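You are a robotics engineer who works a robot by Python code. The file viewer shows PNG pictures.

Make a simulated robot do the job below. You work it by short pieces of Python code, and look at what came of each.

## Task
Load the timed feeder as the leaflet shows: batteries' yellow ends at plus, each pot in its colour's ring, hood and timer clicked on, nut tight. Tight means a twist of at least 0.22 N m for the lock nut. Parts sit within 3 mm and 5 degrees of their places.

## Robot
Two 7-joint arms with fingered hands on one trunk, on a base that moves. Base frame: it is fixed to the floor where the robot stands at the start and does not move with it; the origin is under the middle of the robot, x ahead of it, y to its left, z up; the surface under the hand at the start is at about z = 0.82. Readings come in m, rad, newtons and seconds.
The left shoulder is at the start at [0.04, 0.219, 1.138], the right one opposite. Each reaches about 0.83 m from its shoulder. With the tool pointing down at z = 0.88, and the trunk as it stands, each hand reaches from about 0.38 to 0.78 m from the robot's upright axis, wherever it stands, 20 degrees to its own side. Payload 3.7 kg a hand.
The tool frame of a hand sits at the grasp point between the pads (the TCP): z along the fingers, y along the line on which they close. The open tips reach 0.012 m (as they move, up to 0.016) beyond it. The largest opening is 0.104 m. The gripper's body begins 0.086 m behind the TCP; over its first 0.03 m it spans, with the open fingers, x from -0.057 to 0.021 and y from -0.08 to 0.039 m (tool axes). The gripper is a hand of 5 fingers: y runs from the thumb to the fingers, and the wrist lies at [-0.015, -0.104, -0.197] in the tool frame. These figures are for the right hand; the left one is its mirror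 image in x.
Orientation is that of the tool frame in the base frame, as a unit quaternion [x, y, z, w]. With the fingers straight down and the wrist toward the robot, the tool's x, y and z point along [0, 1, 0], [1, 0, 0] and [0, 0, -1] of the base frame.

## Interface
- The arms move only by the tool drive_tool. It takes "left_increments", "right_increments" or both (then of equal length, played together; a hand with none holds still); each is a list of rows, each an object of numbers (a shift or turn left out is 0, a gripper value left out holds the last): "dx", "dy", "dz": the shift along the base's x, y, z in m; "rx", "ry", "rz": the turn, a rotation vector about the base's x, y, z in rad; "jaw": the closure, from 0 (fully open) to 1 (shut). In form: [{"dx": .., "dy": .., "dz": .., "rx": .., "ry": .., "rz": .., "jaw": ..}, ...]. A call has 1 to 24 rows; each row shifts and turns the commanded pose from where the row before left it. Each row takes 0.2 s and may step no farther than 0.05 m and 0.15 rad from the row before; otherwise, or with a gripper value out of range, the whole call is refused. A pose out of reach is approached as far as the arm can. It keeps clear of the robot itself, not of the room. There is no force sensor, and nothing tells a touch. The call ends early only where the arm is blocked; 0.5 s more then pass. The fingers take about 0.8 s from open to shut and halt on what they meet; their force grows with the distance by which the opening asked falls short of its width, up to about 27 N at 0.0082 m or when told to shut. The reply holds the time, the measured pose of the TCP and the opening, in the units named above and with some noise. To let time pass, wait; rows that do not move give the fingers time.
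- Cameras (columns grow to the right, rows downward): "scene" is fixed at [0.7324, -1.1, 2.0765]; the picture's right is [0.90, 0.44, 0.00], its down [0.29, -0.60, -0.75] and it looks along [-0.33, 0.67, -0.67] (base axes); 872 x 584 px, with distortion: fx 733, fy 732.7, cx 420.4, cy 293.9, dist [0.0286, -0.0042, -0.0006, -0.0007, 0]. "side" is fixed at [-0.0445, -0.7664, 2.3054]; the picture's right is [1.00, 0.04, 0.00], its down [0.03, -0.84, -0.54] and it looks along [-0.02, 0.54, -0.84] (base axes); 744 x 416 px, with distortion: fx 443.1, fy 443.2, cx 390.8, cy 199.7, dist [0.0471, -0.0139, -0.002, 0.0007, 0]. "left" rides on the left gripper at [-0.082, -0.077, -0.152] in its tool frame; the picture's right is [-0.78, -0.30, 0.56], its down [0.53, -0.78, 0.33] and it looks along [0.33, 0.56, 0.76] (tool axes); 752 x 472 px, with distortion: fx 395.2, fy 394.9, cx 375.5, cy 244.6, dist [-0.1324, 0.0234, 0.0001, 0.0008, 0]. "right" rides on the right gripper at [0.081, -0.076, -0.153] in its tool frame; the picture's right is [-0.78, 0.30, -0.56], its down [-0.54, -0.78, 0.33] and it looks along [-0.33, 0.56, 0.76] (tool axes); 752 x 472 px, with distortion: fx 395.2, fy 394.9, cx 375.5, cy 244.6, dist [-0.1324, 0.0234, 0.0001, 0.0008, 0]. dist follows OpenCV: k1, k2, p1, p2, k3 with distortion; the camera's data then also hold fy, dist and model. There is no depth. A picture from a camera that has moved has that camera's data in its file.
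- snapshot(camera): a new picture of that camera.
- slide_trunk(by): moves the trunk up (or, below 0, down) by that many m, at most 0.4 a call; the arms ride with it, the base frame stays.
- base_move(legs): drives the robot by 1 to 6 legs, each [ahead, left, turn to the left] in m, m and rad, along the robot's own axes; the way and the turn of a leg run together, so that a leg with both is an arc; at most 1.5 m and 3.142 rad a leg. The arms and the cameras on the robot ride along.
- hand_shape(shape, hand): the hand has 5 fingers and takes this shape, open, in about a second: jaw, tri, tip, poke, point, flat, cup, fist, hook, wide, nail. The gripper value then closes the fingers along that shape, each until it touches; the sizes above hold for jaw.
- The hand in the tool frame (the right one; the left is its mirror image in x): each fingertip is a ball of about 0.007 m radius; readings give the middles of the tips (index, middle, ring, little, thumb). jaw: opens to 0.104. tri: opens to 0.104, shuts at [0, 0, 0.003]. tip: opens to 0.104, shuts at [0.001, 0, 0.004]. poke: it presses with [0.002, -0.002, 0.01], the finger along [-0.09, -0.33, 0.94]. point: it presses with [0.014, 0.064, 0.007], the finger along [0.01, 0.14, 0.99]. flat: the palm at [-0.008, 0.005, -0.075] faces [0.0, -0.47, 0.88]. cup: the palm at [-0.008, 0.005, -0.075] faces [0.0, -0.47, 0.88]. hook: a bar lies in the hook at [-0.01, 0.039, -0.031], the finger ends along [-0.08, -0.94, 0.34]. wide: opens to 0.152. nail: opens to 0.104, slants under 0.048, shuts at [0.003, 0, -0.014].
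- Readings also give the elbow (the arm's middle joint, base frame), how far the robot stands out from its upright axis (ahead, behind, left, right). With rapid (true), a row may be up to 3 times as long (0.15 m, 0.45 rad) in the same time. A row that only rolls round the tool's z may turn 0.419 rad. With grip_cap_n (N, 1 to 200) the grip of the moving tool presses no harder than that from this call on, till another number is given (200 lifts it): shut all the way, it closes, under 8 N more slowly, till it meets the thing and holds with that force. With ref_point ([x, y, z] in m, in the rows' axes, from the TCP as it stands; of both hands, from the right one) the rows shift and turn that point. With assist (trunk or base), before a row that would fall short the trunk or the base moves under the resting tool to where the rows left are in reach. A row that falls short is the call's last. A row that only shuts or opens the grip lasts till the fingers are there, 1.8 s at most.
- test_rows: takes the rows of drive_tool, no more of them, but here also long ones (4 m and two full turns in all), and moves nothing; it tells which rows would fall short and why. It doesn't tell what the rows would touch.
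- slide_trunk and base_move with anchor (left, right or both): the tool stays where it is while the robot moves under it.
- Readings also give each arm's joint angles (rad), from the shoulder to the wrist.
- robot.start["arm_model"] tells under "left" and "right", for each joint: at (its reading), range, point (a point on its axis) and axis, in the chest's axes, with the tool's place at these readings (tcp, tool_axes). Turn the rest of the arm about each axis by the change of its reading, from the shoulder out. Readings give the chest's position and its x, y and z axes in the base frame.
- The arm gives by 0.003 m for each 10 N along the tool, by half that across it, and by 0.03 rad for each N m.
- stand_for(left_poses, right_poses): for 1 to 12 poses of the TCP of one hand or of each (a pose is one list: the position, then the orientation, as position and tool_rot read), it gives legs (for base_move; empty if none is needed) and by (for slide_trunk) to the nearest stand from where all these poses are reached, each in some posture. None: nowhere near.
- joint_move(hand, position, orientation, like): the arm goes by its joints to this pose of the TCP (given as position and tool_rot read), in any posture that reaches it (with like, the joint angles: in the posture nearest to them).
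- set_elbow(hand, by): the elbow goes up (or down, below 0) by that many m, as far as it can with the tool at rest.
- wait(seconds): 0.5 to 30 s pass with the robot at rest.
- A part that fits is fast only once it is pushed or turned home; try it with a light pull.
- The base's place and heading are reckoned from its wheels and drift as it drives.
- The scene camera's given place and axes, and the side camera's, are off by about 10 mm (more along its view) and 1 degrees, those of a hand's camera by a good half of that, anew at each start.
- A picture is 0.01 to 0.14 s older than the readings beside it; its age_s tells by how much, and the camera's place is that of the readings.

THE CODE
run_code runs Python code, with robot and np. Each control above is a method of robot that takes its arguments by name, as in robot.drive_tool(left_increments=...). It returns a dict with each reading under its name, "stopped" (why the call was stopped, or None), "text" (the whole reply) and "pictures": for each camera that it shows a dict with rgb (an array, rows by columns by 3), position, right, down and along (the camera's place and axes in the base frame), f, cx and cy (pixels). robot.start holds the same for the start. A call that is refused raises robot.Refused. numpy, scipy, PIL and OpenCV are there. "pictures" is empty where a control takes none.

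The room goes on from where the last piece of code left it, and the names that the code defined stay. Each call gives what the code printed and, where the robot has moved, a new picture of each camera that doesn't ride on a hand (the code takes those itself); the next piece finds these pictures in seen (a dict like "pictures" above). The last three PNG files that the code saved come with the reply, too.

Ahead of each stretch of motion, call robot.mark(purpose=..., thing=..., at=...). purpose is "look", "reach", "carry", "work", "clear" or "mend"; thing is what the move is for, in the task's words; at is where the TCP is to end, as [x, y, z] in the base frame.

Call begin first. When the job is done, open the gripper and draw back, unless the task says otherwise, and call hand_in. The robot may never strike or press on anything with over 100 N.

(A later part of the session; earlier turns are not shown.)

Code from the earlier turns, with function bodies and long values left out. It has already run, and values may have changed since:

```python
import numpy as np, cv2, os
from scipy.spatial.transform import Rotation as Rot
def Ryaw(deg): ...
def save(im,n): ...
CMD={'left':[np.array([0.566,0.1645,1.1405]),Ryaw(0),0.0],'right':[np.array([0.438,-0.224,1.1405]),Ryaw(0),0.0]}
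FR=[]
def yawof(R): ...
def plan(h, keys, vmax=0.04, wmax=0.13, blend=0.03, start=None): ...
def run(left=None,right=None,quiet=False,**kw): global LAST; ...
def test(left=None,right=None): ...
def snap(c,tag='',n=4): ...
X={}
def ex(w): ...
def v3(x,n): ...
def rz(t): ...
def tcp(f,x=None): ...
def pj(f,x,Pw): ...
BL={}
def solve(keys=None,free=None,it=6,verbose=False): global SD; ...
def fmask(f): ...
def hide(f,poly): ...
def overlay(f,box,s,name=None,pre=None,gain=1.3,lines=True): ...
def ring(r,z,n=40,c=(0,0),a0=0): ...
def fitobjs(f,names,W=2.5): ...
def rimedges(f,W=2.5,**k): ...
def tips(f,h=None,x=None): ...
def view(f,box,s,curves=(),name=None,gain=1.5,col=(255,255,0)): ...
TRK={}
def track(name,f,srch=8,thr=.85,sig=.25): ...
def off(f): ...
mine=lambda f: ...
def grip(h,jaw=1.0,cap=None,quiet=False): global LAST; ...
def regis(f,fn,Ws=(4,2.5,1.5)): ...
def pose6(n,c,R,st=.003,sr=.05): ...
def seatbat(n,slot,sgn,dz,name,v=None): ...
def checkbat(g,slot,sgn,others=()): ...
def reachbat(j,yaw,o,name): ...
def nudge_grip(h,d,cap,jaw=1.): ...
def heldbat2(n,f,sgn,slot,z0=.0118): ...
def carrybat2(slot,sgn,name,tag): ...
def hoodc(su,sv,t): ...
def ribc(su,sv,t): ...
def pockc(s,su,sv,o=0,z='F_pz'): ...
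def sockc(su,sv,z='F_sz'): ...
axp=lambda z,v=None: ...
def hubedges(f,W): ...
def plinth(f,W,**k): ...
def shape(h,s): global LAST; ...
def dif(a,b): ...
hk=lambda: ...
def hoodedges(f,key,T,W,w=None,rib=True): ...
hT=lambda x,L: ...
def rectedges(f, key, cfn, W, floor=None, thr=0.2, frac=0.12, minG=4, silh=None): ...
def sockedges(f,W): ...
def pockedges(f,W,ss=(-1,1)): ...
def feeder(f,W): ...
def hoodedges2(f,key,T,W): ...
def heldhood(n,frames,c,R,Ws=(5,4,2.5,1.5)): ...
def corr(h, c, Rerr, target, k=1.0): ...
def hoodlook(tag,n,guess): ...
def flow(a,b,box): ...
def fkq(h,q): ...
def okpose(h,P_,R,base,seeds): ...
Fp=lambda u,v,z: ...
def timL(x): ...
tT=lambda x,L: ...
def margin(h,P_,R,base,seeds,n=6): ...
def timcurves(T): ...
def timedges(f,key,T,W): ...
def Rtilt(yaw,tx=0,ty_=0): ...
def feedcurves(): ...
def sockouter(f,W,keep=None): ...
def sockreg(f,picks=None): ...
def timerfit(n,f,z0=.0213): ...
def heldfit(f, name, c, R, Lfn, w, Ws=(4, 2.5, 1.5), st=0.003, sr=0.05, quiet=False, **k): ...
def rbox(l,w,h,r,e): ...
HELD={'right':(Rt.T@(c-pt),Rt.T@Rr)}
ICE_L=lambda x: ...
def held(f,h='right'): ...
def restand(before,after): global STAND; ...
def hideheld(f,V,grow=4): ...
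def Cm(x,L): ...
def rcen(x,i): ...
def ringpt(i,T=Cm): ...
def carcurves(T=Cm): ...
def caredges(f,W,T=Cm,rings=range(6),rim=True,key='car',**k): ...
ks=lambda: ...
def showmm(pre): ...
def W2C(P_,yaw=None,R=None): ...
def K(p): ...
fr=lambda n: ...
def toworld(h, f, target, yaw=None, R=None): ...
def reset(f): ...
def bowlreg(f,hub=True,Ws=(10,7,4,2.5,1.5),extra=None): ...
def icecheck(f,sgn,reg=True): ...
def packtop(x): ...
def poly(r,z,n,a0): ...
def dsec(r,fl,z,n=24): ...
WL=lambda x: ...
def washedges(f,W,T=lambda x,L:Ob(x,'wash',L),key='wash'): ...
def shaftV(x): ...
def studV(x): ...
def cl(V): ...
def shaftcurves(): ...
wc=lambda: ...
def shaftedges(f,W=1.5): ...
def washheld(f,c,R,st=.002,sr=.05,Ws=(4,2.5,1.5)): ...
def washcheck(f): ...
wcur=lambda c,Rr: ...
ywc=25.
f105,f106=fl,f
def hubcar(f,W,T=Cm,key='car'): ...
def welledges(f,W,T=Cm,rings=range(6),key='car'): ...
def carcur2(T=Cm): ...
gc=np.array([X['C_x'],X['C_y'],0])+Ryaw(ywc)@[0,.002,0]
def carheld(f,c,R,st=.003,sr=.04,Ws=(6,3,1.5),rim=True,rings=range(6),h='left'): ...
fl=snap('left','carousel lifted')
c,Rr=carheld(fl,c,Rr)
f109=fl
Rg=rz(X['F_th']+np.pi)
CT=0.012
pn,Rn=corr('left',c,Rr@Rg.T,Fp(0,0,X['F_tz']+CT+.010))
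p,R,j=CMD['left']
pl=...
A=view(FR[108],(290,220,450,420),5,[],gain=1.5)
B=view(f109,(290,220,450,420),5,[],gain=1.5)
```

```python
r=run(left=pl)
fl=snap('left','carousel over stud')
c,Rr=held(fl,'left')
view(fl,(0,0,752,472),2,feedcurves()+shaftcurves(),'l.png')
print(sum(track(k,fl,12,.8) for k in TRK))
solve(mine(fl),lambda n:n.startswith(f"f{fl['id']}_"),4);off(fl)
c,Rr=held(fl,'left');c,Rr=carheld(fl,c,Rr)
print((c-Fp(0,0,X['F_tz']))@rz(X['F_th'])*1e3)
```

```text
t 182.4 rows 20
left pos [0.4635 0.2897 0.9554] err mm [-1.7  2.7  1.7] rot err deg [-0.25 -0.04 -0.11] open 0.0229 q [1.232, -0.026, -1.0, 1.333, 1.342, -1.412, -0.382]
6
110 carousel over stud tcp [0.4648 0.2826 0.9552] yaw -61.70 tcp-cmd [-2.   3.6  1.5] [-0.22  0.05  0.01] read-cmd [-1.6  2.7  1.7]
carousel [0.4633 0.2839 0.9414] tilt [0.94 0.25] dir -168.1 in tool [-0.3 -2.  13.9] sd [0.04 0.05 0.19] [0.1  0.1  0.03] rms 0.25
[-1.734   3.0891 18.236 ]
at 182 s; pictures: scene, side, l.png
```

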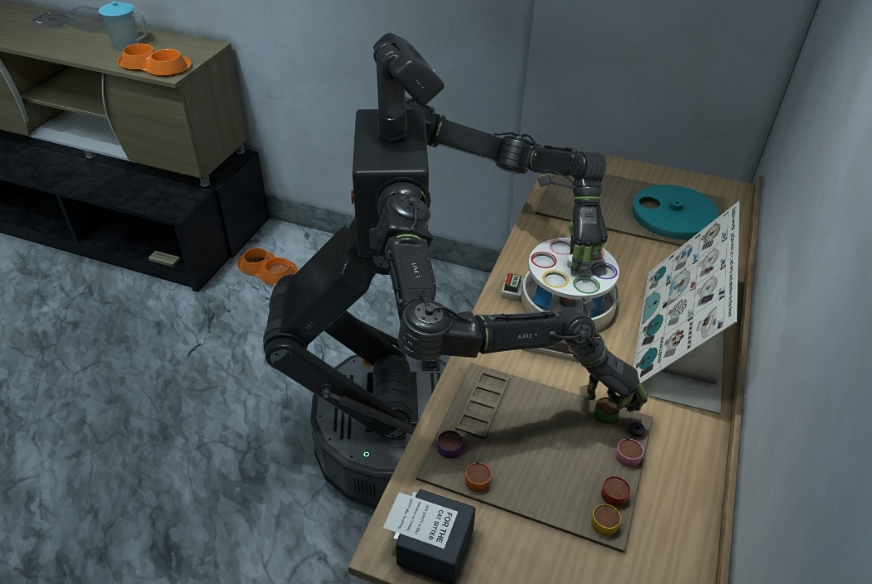

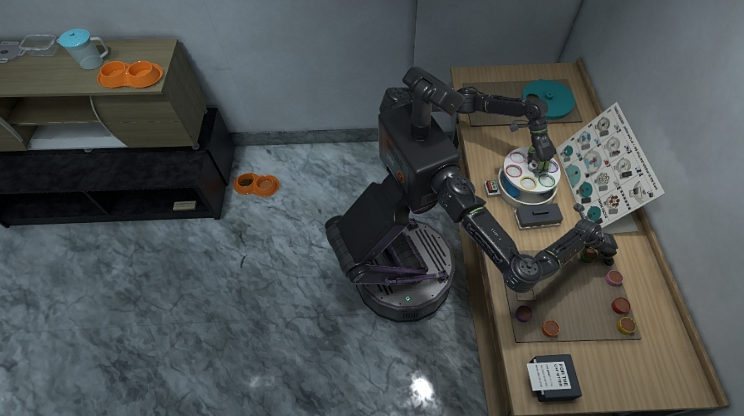

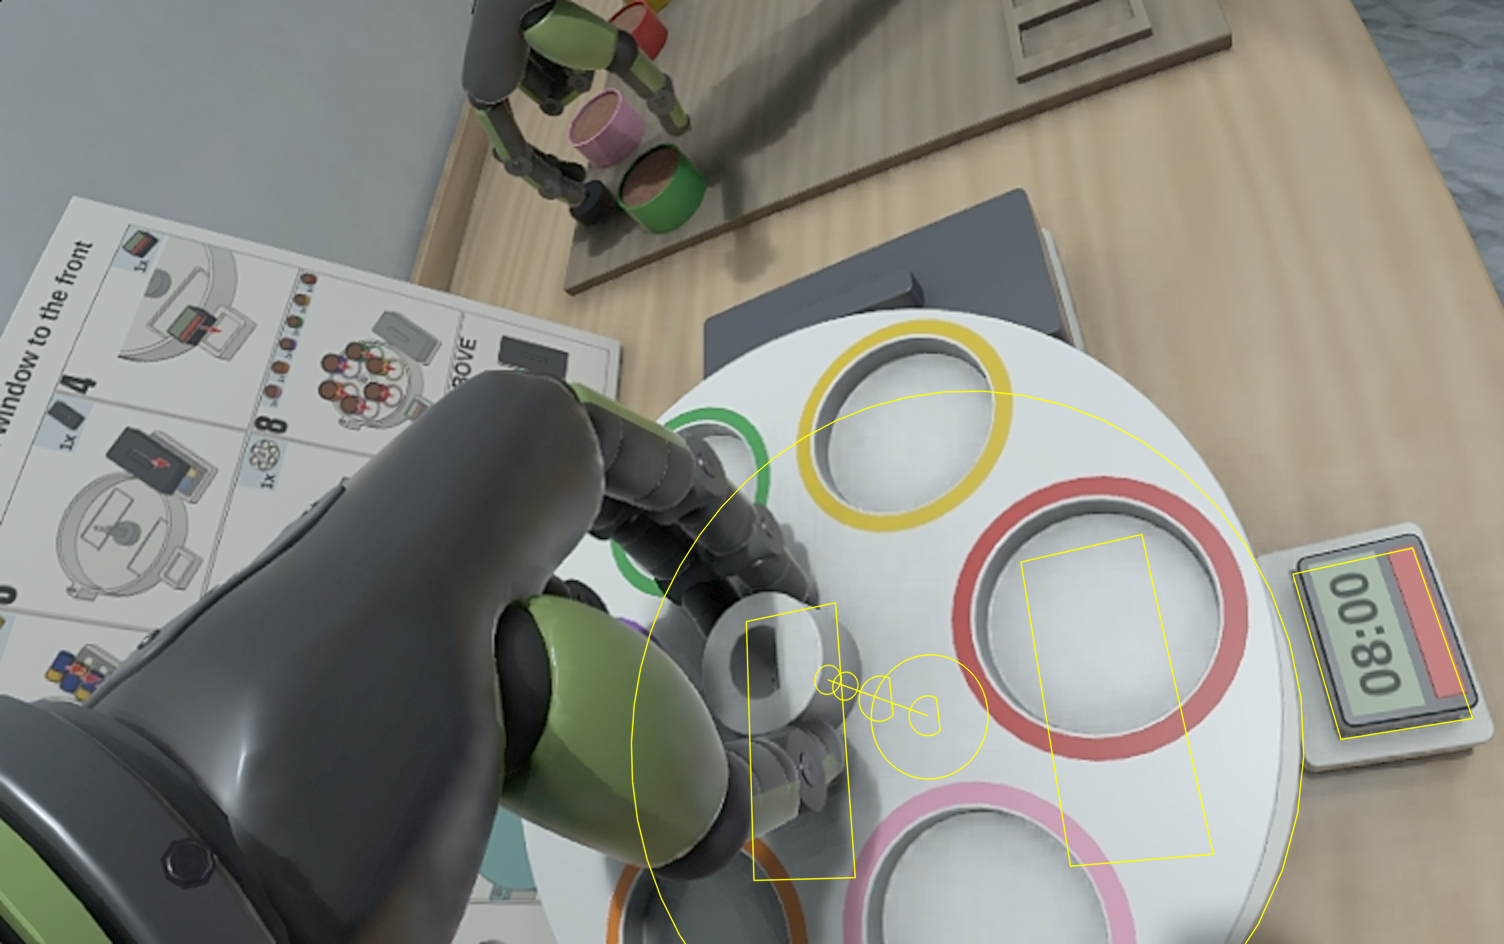

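```python
from collections import Counter
print(Counter((k[0],k[1]) for k in BL if not str(k[1]).startswith(('L','H'))))
f110=fl
def leftreg(f,Ws=(6,4,2.5,1.5),pots=('green','pink'),grow=4,heldV=None,rim=True):
    f.pop('mask',None);m0=fmask(f).copy()
    if heldV is not None: hideheld(f,heldV,grow)
    fr=lambda n:n.startswith(f"f{f['id']}_");ks=lambda:[k for k in mine(f) if k[1][0]!='H']
    nt=sum(track(k,f,12,.8) for k in TRK)
    if nt: solve(ks(),fr,4)
    for W in Ws:
        sockouter(f,W);fitobjs(f,pots,min(W,4))
        if rim: rimedges(f,min(W,3))
        solve(ks(),fr,4)
    f['mask']=m0
    o=off(f);print(nt,{k[1]:(len(BL[k][0](X)),round(float(np.sqrt(np.mean(BL[k][0](X)**2))),2)) for k in ks() if k[0]=='ed'},np.round([SD[f"f{f['id']}_t{i}"]*1e3 for i in range(3)],2));return o
carV=lambda c,Rr:np.vstack([ring(X['C_R'],0,48),ring(X['C_R'],-CT,48)])@Rr.T+c
leftreg(fl,heldV=carV(c,Rr))
c,Rr=held(fl,'left');c,Rr=carheld(fl,c,Rr,rim=False);print((c-Fp(0,0,X['F_tz']))@rz(X['F_th'])*1e3)
overlay(fl,(0,0,752,472),2,'l.png')
fs=snap('scene','car over stud',12)
hide(fs,[(570,200),(607,200),(607,272),(570,272)])
c2,R2=carheld(fs,c,Rr,st=.002,sr=.01,Ws=(1.5,1.2),h=None) if False else (None,None)
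view(fs,(510,225,640,320),8,[cl(ring(X['C_ro'],0,40,rcen(X,i))@Rr.T+c) for i in range(6)]+[cl(ring(X['C_R'],0,60)@Rr.T+c)]+feedcurves()[:1],'s.png',gain=1)
```

```text
Counter({('ed', 'rimo'): 45, ('ed', 'rimi'): 45, ('ed', 'hub'): 32, ('ed', 'wash'): 17, ('ed', 'washh'): 16, ('ed', 'green'): 15, ('ed', 'slot02'): 13, ('ed', 'slot00'): 12, ('ed', 'slot12'): 10, ('ed', 'socko'): 10, ('ed', 'pink'): 9, ('ed', 'nut'): 9, ('ed', 'ice1'): 9, ('ed', 'slot10'): 9, ('ed', 'orange'): 8, ('ed', 'plinth'): 8, ('ed', 'ice2'): 7, ('ed', 'slot03'): 7, ('ed', 'slot22'): 7, ('ed', 'slot11'): 7, ('ed', 'slotf00'): 7, ('ed', 'sock0'): 7, ('ed', 'sockf0'): 7, ('ed', 'sock1'): 7, ('ed', 'sockf1'): 7, ('ed', 'pock-10'): 7, ('ed', 'pock10'): 7, ('pt', 'M11'): 6, ('ed', 'slot20'): 6, ('ed', 'slot21'): 6, ('ed', 'slot01'): 6, ('ed', 'slotf10'): 6, ('ed', 'pock-13'): 6, ('ed', 'pock-11'): 6, ('ed', 'b1y'): 5, ('ed', 'b1u'): 5, ('ed', 'b1m'): 5, ('ed', 'purple'): 5, ('ed', 'frame0'): 5, ('ed', 'car0'): 5, ('ed', 'car1'): 5, ('ed', 'car2'): 5, ('ed', 'car5'): 5, ('ed', 'carR'): 5, ('pt', 'lf'): 4, ('pt', 'nh'): 4, ('pt', 'tipright0'): 4, ('pt', 'tipleft0'): 4, ('pt', 'tipright4'): 4, ('ed', 'b0y'): 4, ('ed', 'b0u'): 4, ('ed', 'b0m'): 4, ('ed', 'b2y'): 4, ('ed', 'b2u'): 4, ('ed', 'b2m'): 4, ('ed', 'b3y'): 4, ('ed', 'b3u'): 4, ('ed', 'b3m'): 4, ('ed', 'slot31'): 4, ('ed', 'slot32'): 4, ('ed', 'slotf02'): 4, ('ed', 'slotf03'): 4, ('ed', 'slot13'): 4, ('ed', 'slotf13'): 4, ('ed', 'slotf20'): 4, ('ed', 'slot23'): 4, ('ed', 'slotf23'): 4, ('ed', 'frame1'): 4, ('ed', 'frame2'): 4, ('ed', 'car3'): 4, ('ed', 'shaftflat'): 4, ('pt', 'fr1-1'): 3, ('pt', 'fr11'): 3, ('pt', 'fr-11'): 3, ('pt', 'fr-1-1'): 3, ('pt', 'M-11'): 3, ('pt', 'tipleft4'): 3, ('ed', 'slotf12'): 3, ('ed', 'slotf33'): 3, ('pt', 'pk(-1, 1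, -1)'): 3, ('pt', 'pk(-1, 1, -1, 1)'): 3, ('pt', 'F_tz'): 3, ('pt', 'F_hz'): 3, ('pt', 'F_dz'): 3, ('ed', 'hoodt0'): 3, ('pt', 'timerd0'): 3, ('pt', 'timerd1'): 3, ('pt', 'timerd2'): 3, ('pt', 'timerd3'): 3, ('pt', 'timers0'): 3, ('pt', 'timers1'): 3, ('pt', 'timers2'): 3, ('pt', 'timers3'): 3, ('pt', 'timero0'): 3, ('pt', 'timero1'): 3, ('pt', 'timero3'): 3, ('ed', 'car4'): 3, ('pt', 'sl31-1F_zt'): 2, ('pt', 'sl3-1-1F_zt'): 2, ('pt', 'sl3-11F_zt'): 2, ('pt', 'sl311F_zt'): 2, ('pt', 'sl21-1F_zt'): 2, ('pt', 'sl2-1-1F_zt'): 2, ('pt', 'sl2-11F_zt'): 2, ('pt', 'sl211F_zt'): 2, ('pt', 'sl11-1F_zt'): 2, ('pt', 'sl1-1-1F_zt'): 2, ('pt', 'sl1-11F_zt'): 2, ('pt', 'sl111F_zt'): 2, ('pt', 'sl01-1F_zt'): 2, ('pt', 'sl0-1-1F_zt'): 2, ('pt', 'sl011F_zt'): 2, ('pt', 'M1-1'): 2, ('ed', 'red'): 2, ('ed', 'yellow'): 2, ('ed', 'slotf22'): 2, ('ed', 'slot30'): 2, ('ed', 'slot33'): 2, ('ed', 'slotf01'): 2, ('pt', 'pk(-1, -1, 1)'): 2, ('pt', 'pk(1, -1, 1)'): 2, ('pt', 'pk(1, 1, 1)'): 2, ('pt', 'pk(1, -1, -1)'): 2, ('pt', 'pk(1, -1, 1, 1)'): 2, ('pt', 'pk(1, 1, 1, 1)'): 2, ('pt', 'pk(1, -1, -1, 1)'): 2, ('pt', 'sk'): 2, ('pt', 'pin0'): 2, ('pt', 'pin1'): 2, ('pt', 'hood(-1, 1, 1)'): 2, ('pt', 'hood(-1, -1, 1)'): 2, ('ed', 'hoodt2'): 2, ('ed', 'hoodb2'): 2, ('pt', 'timero2'): 2, ('ed', 'timerd'): 2, ('ed', 'timers'): 2, ('ed', 'sockin'): 2, ('ed', 'carD'): 2, ('ed', 'carw0'): 2, ('ed', 'carf0'): 2, ('ed', 'carw1'): 2, ('ed', 'carf1'): 2, ('ed', 'carw5'): 2, ('ed', 'carf5'): 2, ('pt', 'sl31-1F_zf'): 1, ('pt', 'sl21-1F_zf'): 1, ('pt', 'sl11-1F_zf'): 1, ('pt', 'sl0-11F_zt'): 1, ('pt', 'sl01-1F_zf'): 1, ('pt', 'sl311F_zf'): 1, ('pt', 'sl211F_zf'): 1, ('pt', 'sl111F_zf'): 1, ('pt', 'sl011F_zf'): 1, ('pt', 'M-1-1'): 1, ('ed', 'slotf32'): 1, ('ed', 'slotf30'): 1, ('pt', 'pk(-1, 1, 1)'): 1, ('pt', 'pk(-1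, -1, 1, 1)'): 1, ('pt', 'pk(-1, 1, 1, 1)'): 1, ('pt', "pk(-1, -1, 1, 0, 'F_zb')"): 1, ('pt', "pk(-1, 1, -1, 1, 'F_zb')"): 1, ('pt', 'pk(1, 1, -1)'): 1, ('pt', 'pk(1, 1, -1, 1)'): 1, ('pt', 'pk(-1, -1, -1)'): 1, ('pt', 'pk(-1, -1, -1, 1)'): 1, ('pt', 'sk(-1, 1)'): 1, ('pt', 'sk(1, 1)'): 1, ('pt', 'sk(1, -1)'): 1, ('pt', 'sk(-1, -1)'): 1, ('pt', "sk(-1, 1, 'F_szf')"): 1, ('pt', 'hood(1, 1, 1)'): 1, ('pt', 'hood(1, -1, 1)'): 1, ('pt', 'hood(-1, -1, 0)'): 1, ('pt', 'hood(1, -1, 0)'): 1, ('ed', 'hoodt1'): 1, ('pt', 'timerb2'): 1, ('pt', 'timerb3'): 1, ('pt', 'sk1'): 1, ('pt', 'sk2'): 1})
110 carousel over stud tcp [0.4642 0.2829 0.955 ] yaw -61.71 tcp-cmd [-2.6  3.9  1.3] [-0.24 -0.03  0.01] read-cmd [-1.6  2.7  1.7]
6 {'socko': (111, 0.15), 'green': (29, 0.29), 'pink': (35, 0.33), 'rimo': (26, 0.39)} [0.19 0.07 0.33]
carousel [0.4626 0.2843 0.9412] tilt [1.25 0.23] dir -168.1 in tool [-0.3 -2.1 13.8] sd [0.04 0.05 0.19] [0.1  0.1  0.03] rms 0.27
[-2.321   3.6274 18.0684]
at 182 s; pictures: l.png, s.png
```

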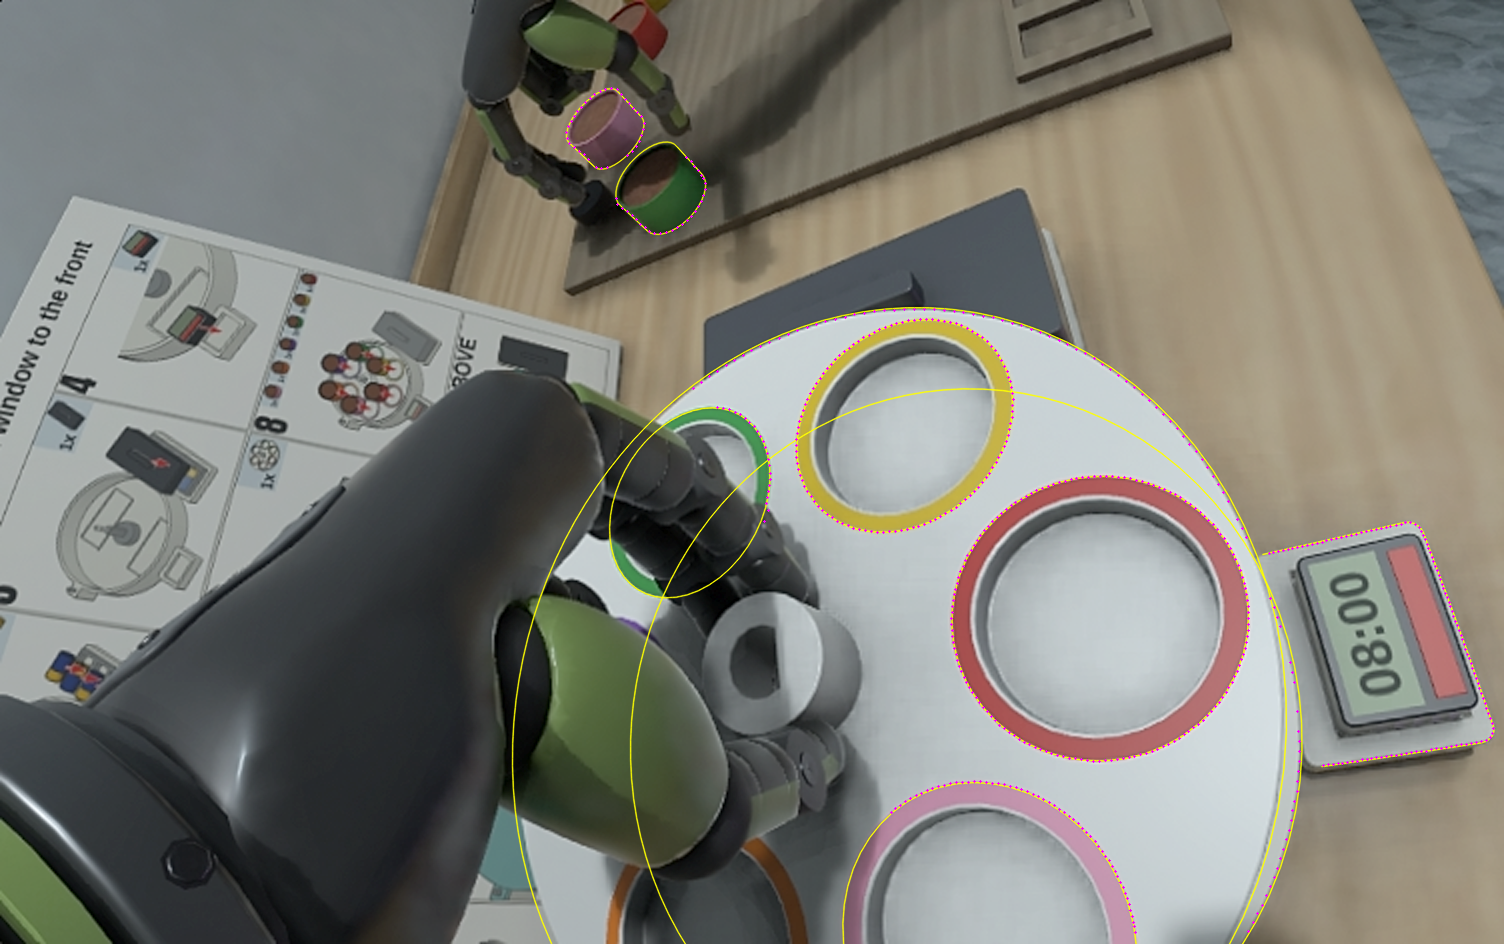

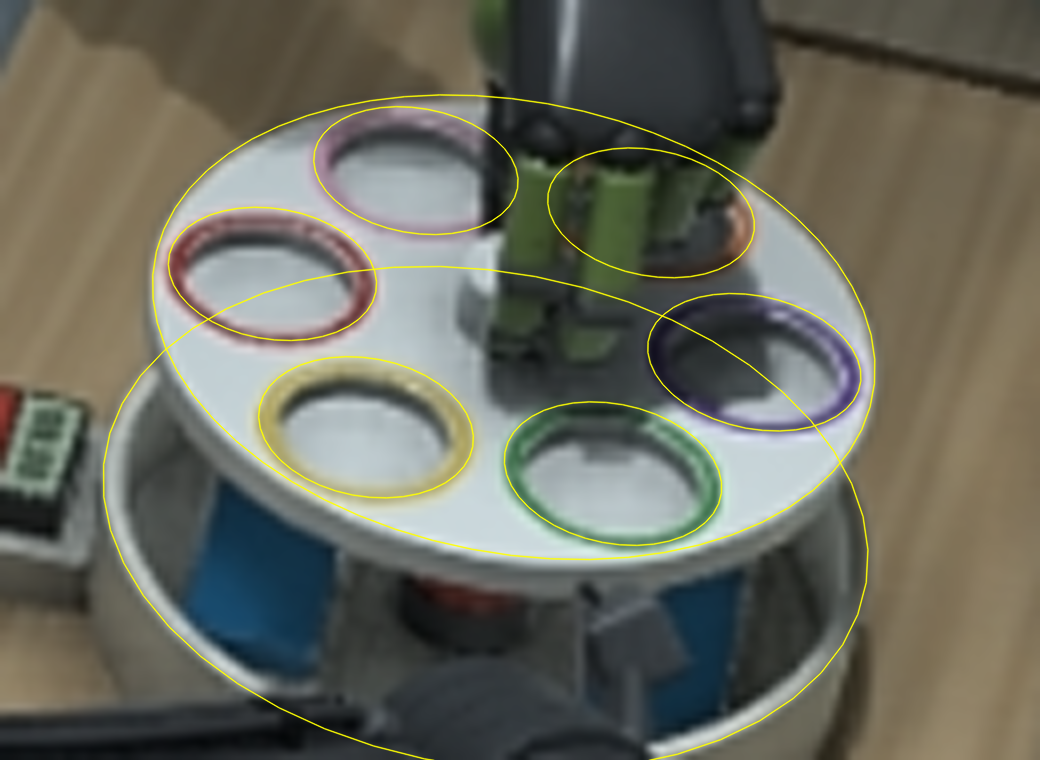

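```python
Re=Rr@Rg.T
p1,Rn=corr('left',c,Re,Fp(-.0013,0,X['F_tz']+CT+.004))
p2,_=corr('left',c,Re,Fp(-.0008,0,X['F_dz']+CT+.005))
j=CMD['left'][2]
r=run(left=[(p1+[0,0,.001],Rn,j),(p1,Rn,j)]+plan('left',[(p1+[0,0,-.008],Rn,None,.004),(p2,Rn,None,.008)],start=[p1,Rn,j]))
def carcheck(fl,zref):
    c,Rr=held(fl,'left');leftreg(fl,heldV=carV(c,Rr))
    c,Rr=held(fl,'left');c,Rr=carheld(fl,c,Rr,rim=False)
    print('bottom - axis (u,v,z)',np.round((c-Rr[:,2]*CT-Fp(0,0,zref))@rz(X['F_th'])*1e3,1),'top',np.round((c+Rr[:,2]*X['C_hz']-Fp(0,0,X['F_tz']))@rz(X['F_th'])*1e3,1),'yaw err',round(np.degrees(Rot.from_matrix(Rr@Rg.T).as_rotvec()[2]),2))
    return c,Rr
fl=snap('left','carousel over shaft');c,Rr=carcheck(fl,X['F_dz'])
overlay(fl,(0,0,752,472),2,'l.png')
view(fl,(330,270,470,400),6,shaftcurves(),'a.png',gain=1.3)
```

```text
t 184.4 rows 9
left pos [0.4638 0.2865 0.9192] err mm [-3.   3.   1.9] rot err deg [-0.18 -0.03 -0.05] open 0.0236 q [1.211, 0.007, -1.108, 1.33, 1.379, -1.297, -0.449]
112 carousel over shaft tcp [0.4652 0.2804 0.9189] yaw -63.83 tcp-cmd [-3.2  4.9  1.5] [-0.33 -0.18  0.07] read-cmd [-3.   3.1  1.9]
6 {'socko': (95, 0.18), 'green': (38, 0.38), 'pink': (40, 0.38), 'rimo': (26, 0.59), 'rimi': (13, 0.49)} [0.13 0.06 0.28]
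carousel [0.4645 0.2806 0.8983] tilt [4.05 0.39] dir -171.84 in tool [-0.4 -0.9 20.6] sd [0.16 0.2  0.64] [0.28 0.3  0.09] rms 0.62
bottom - axis (u,v,z) [-1.9 -0.3 -1.4] top [ 0.4 -0.4 -4.5] yaw err -1.58
at 184 s; pictures: scene, side, l.png, a.png
```

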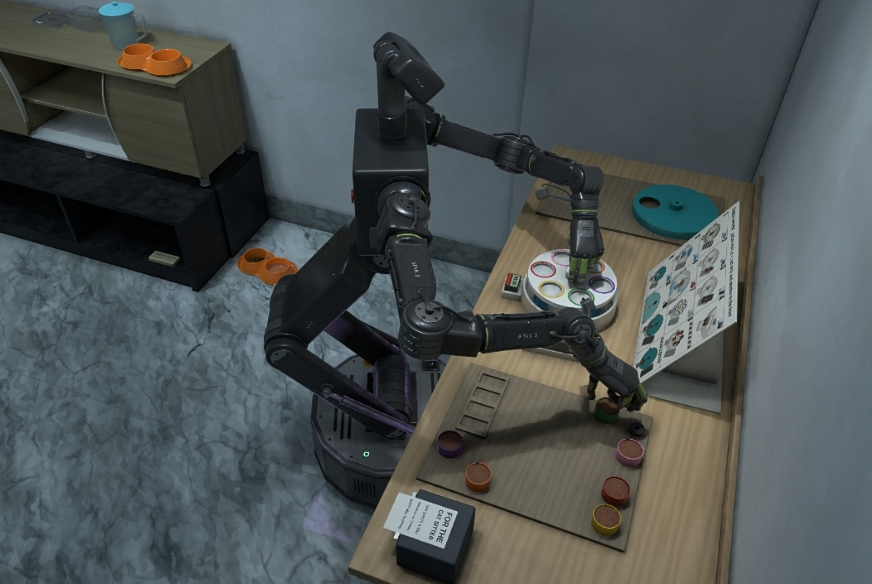

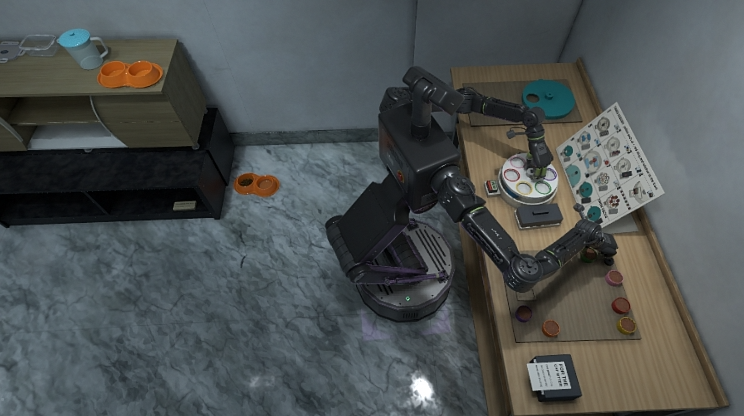

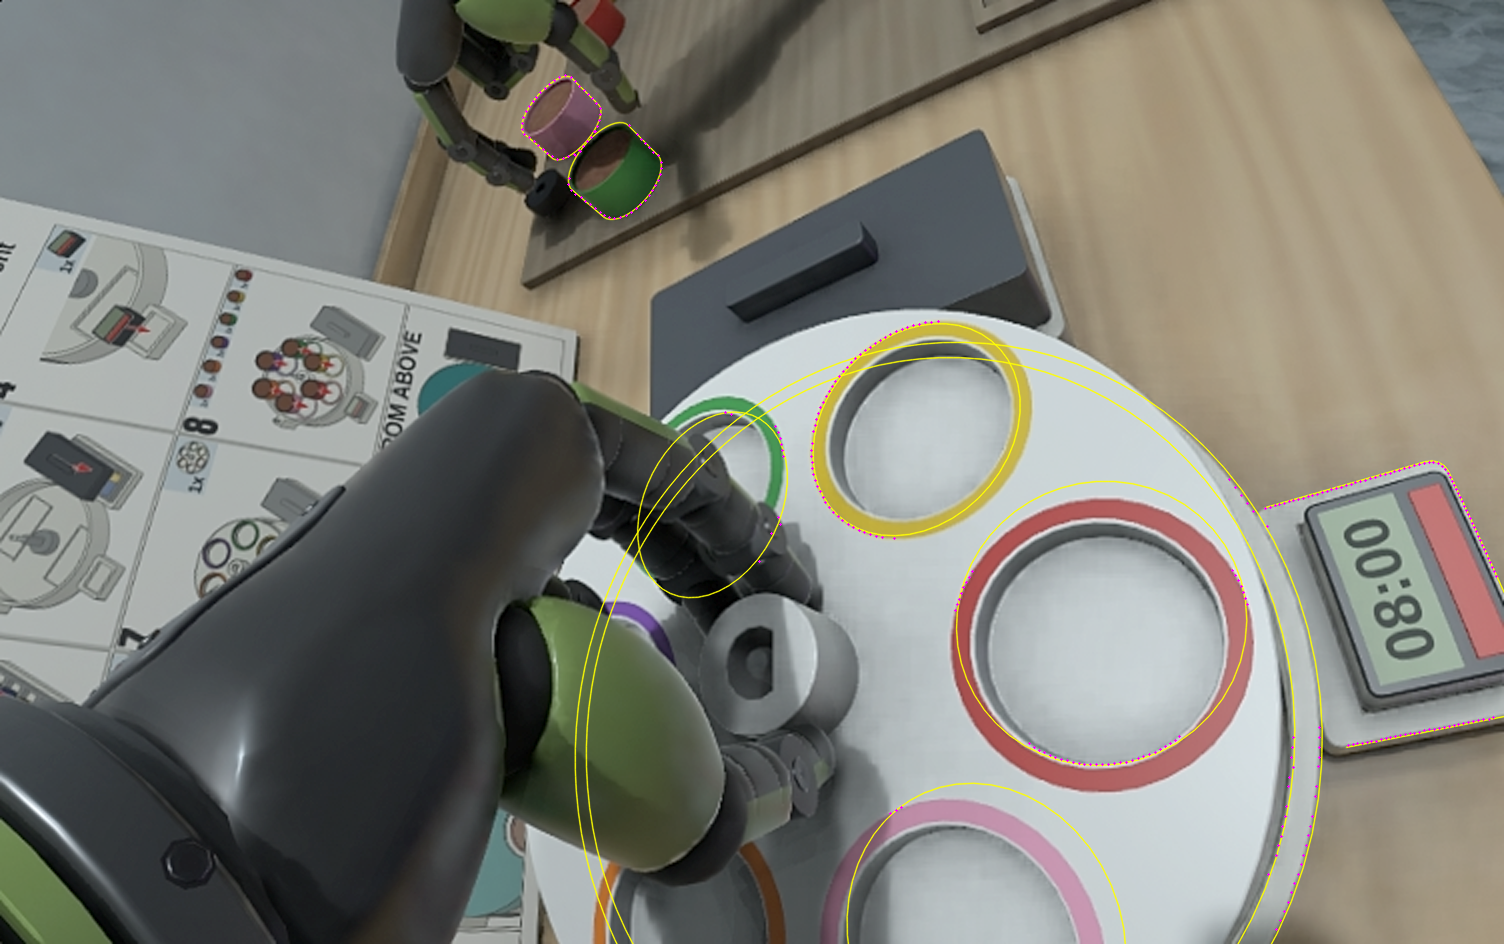

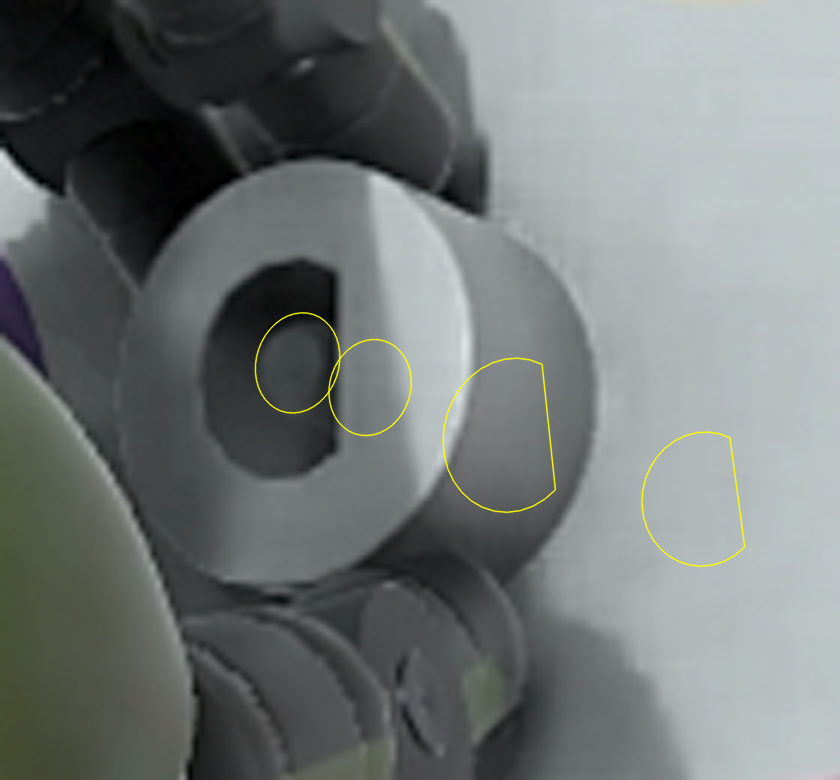

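```python
f112=fl
def ringseed(f,c,R):
    # best turn about the part's own axis, by the rings' colours
    im=f['rgb'].astype(np.float32);best=[]
    for a in np.arange(-15,15.1,.5):
        Rr=R@rz(np.radians(a));s=0
        for i in (0,1,5):
            uv=pj(f,X,ring(.029,0,40,rcen(X,i))@Rr.T+c).astype(np.float32);v=cv2.remap(im,uv[:,:1],uv[:,1:],cv2.INTER_LINEAR)[:,0];s+=(v.max(1)-v.min(1)).sum()
        best.append((s,a))
    return R@rz(np.radians(max(best)[1]))
def carcheck(fl,zref,reg=True):
    if reg: c,Rr=held(fl,'left');leftreg(fl,heldV=carV(c,Rr))
    c,Rr=held(fl,'left');Rr=ringseed(fl,c,Rr);c,Rr=carheld(fl,c,Rr,rim=False,Ws=(5,3,1.5))
    print('bottom - axis (u,v,z)',np.round((c-Rr[:,2]*CT-Fp(0,0,zref))@rz(X['F_th'])*1e3,1),'top',np.round((c+Rr[:,2]*X['C_hz']-Fp(0,0,X['F_tz']))@rz(X['F_th'])*1e3,1),'yaw err',round(np.degrees(Rot.from_matrix(Rr@Rg.T).as_rotvec()[2]),2))
    return c,Rr
pt,Rt=tcp(f110);n='Hc110';
HELD['left']=(np.array([-.0003,-.0021,.0138]),Rt.T@ex(np.radians([-.23,1.25,0]))@rz(np.radians(-168.1)))
c,Rr=carcheck(fl,X['F_dz'],False)
overlay(fl,(0,0,752,472),2,'l.png')
print(fl['read']['left_fingertips'],f110['read']['left_fingertips'])
```

```text
carousel [0.4646 0.2821 0.9053] tilt [ 0.92 -0.08] dir -175.0 in tool [ 0.3 -2.1 13.5] sd [0.05 0.07 0.23] [0.13 0.12 0.03] rms 0.13
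bottom - axis (u,v,z) [-0.9  1.2  5.5] top [-0.4  1.   2.5] yaw err -4.73
[[-0.0091, 0.0151, 0.0039], [0.0105, 0.0161, 0.004], [0.0252, -0.0038, -0.0652], [0.0378, -0.0054, -0.071], [0.002, -0.0235, 0.0024]] [[-0.0076, 0.0175, 0.0033], [0.0105, 0.0161, 0.004], [0.0252, -0.0038, -0.0652], [0.0378, -0.0054, -0.071], [0.0002, -0.0244, 0.0035]]
at 184 s; pictures: l.png
```

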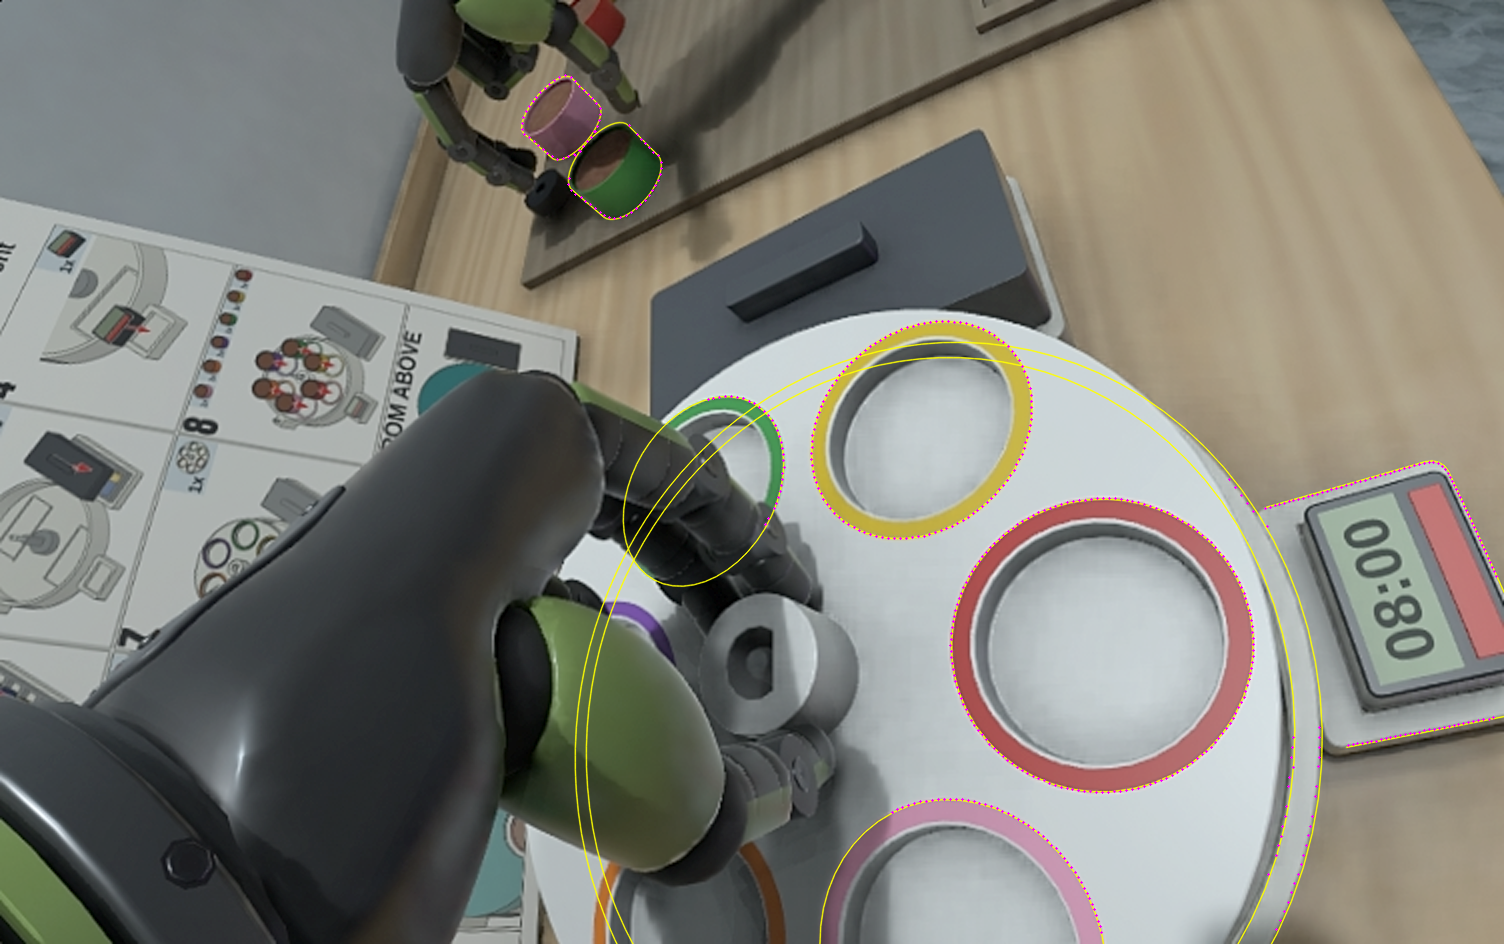

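```python
Re=Rr@Rg.T;w=Rot.from_matrix(Re).as_rotvec();w[2]*=.8;Re=ex(w)
p1,Rn=corr('left',c,Re,Fp(0,0,X['F_dz']+CT+.003))
r=run(left=[(p1+[0,0,.0015],Rn,j),(p1,Rn,j)]+[(p1-[0,0,d],Rn,j) for d in(.003,.007,.012,.017)])
fl=snap('left','carousel on shaft');c,Rr=carcheck(fl,X['F_hz']+X['wash_h'])
overlay(fl,(0,0,752,472),2,'l.png')
```

```text
t 185.9 rows 6
left pos [0.4669 0.2852 0.9003] err mm [-1.1  2.4  2.4] rot err deg [-0.18  0.08  0.06] open 0.0235 q [1.171, 0.023, -1.131, 1.368, 1.304, -1.243, -0.375]
113 carousel on shaft tcp [0.4669 0.2792 0.9014] yaw -60.03 tcp-cmd [-2.7  4.5  3.5] [-0.28 -0.04  0.09] read-cmd [-1.1  2.4  2.4]
8 {'socko': (71, 0.22), 'green': (38, 0.35), 'pink': (41, 0.46), 'rimo': (47, 0.42), 'rimi': (42, 0.46)} [0.09 0.05 0.24]
carousel [0.4654 0.281  0.8876] tilt [-1.09 -0.59] dir -168.15 in tool [-0.5 -2.6 13.7] sd [0.06 0.06 0.23] [0.13 0.13 0.03] rms 0.12
bottom - axis (u,v,z) [ 0.1  0.  23.3] top [ -0.6  -0.2 -15.1] yaw err 2.12
at 186 s; pictures: scene, side, l.png
```

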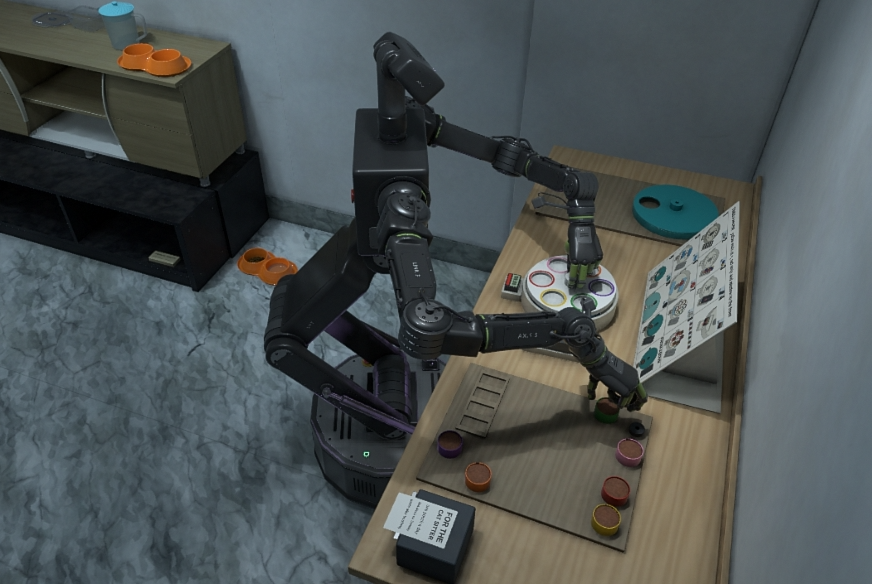

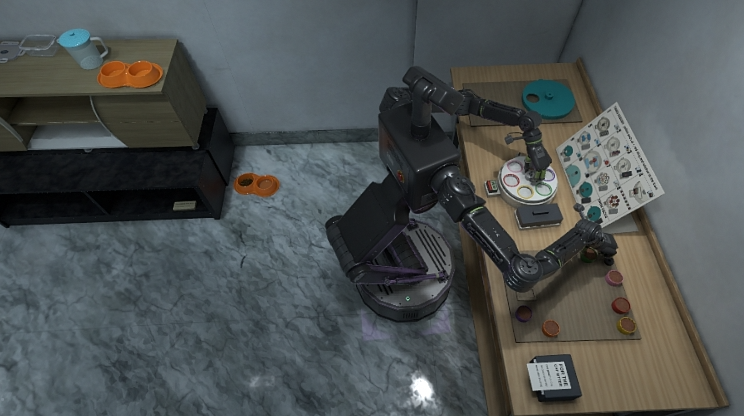

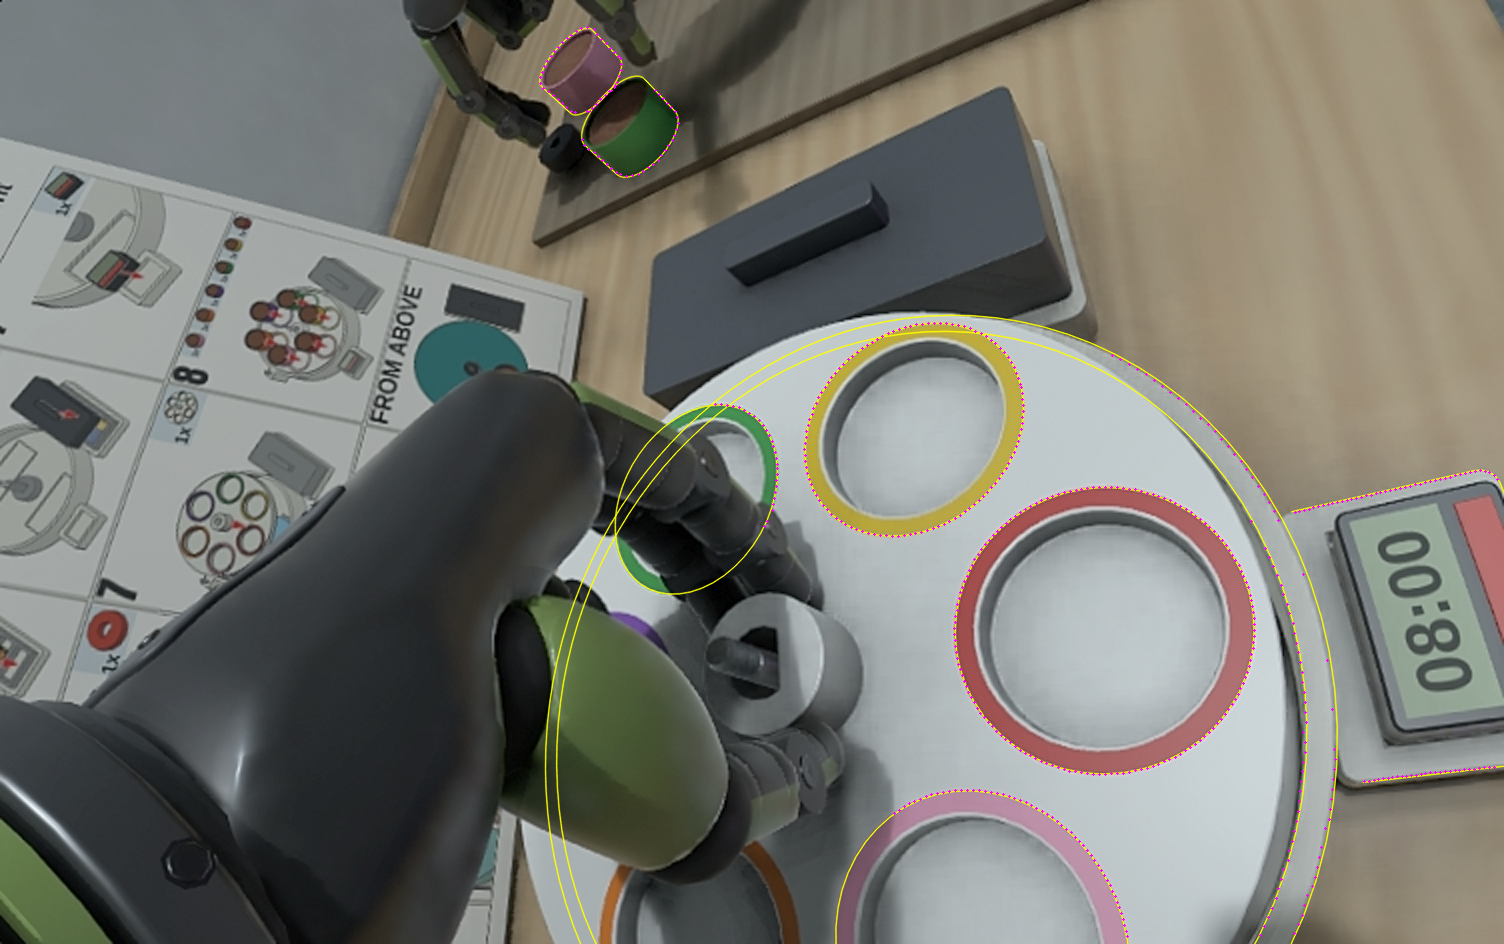

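```python
Re=Rr@Rg.T;w=Rot.from_matrix(Re).as_rotvec();w[:2]*=.5;w[2]=np.radians(1.8);Re=ex(w)
pn,Rn=corr('left',c,Re,Fp(0,0,X['F_hz']+X['wash_h']+CT+.0005))
r=run(left=plan('left',[(pn,Rn,None,.006)]))
fl=snap('left','carousel down');c,Rr=carcheck(fl,X['F_hz']+X['wash_h'])
overlay(fl,(0,0,752,472),2,'l.png')
```

```text
t 187.4 rows 6
left pos [0.4665 0.2862 0.8804] err mm [-1.5  3.4  5.3] rot err deg [-0.08 -0.18 -0.03] open 0.0236 q [1.143, 0.014, -1.141, 1.326, 1.314, -1.225, -0.445]
114 carousel down tcp [0.4669 0.279  0.8811] yaw -61.71 tcp-cmd [-2.7  4.2  6.1] [-0.02 -0.27  0.21] read-cmd [-1.5  3.4  5.3]
8 {'socko': (72, 0.3), 'green': (43, 0.47), 'pink': (38, 0.52), 'rimo': (119, 0.38), 'rimi': (100, 0.32)} [0.04 0.05 0.2 ]
carousel [0.465  0.281  0.8682] tilt [-0.22 -0.06] dir -168.18 in tool [-0.7 -3.  12.9] sd [0.05 0.06 0.23] [0.13 0.14 0.03] rms 0.11
bottom - axis (u,v,z) [-0.5 -0.   3.8] top [ -0.6  -0.  -34.6] yaw err 2.09
at 187 s; pictures: scene, side, l.png
```

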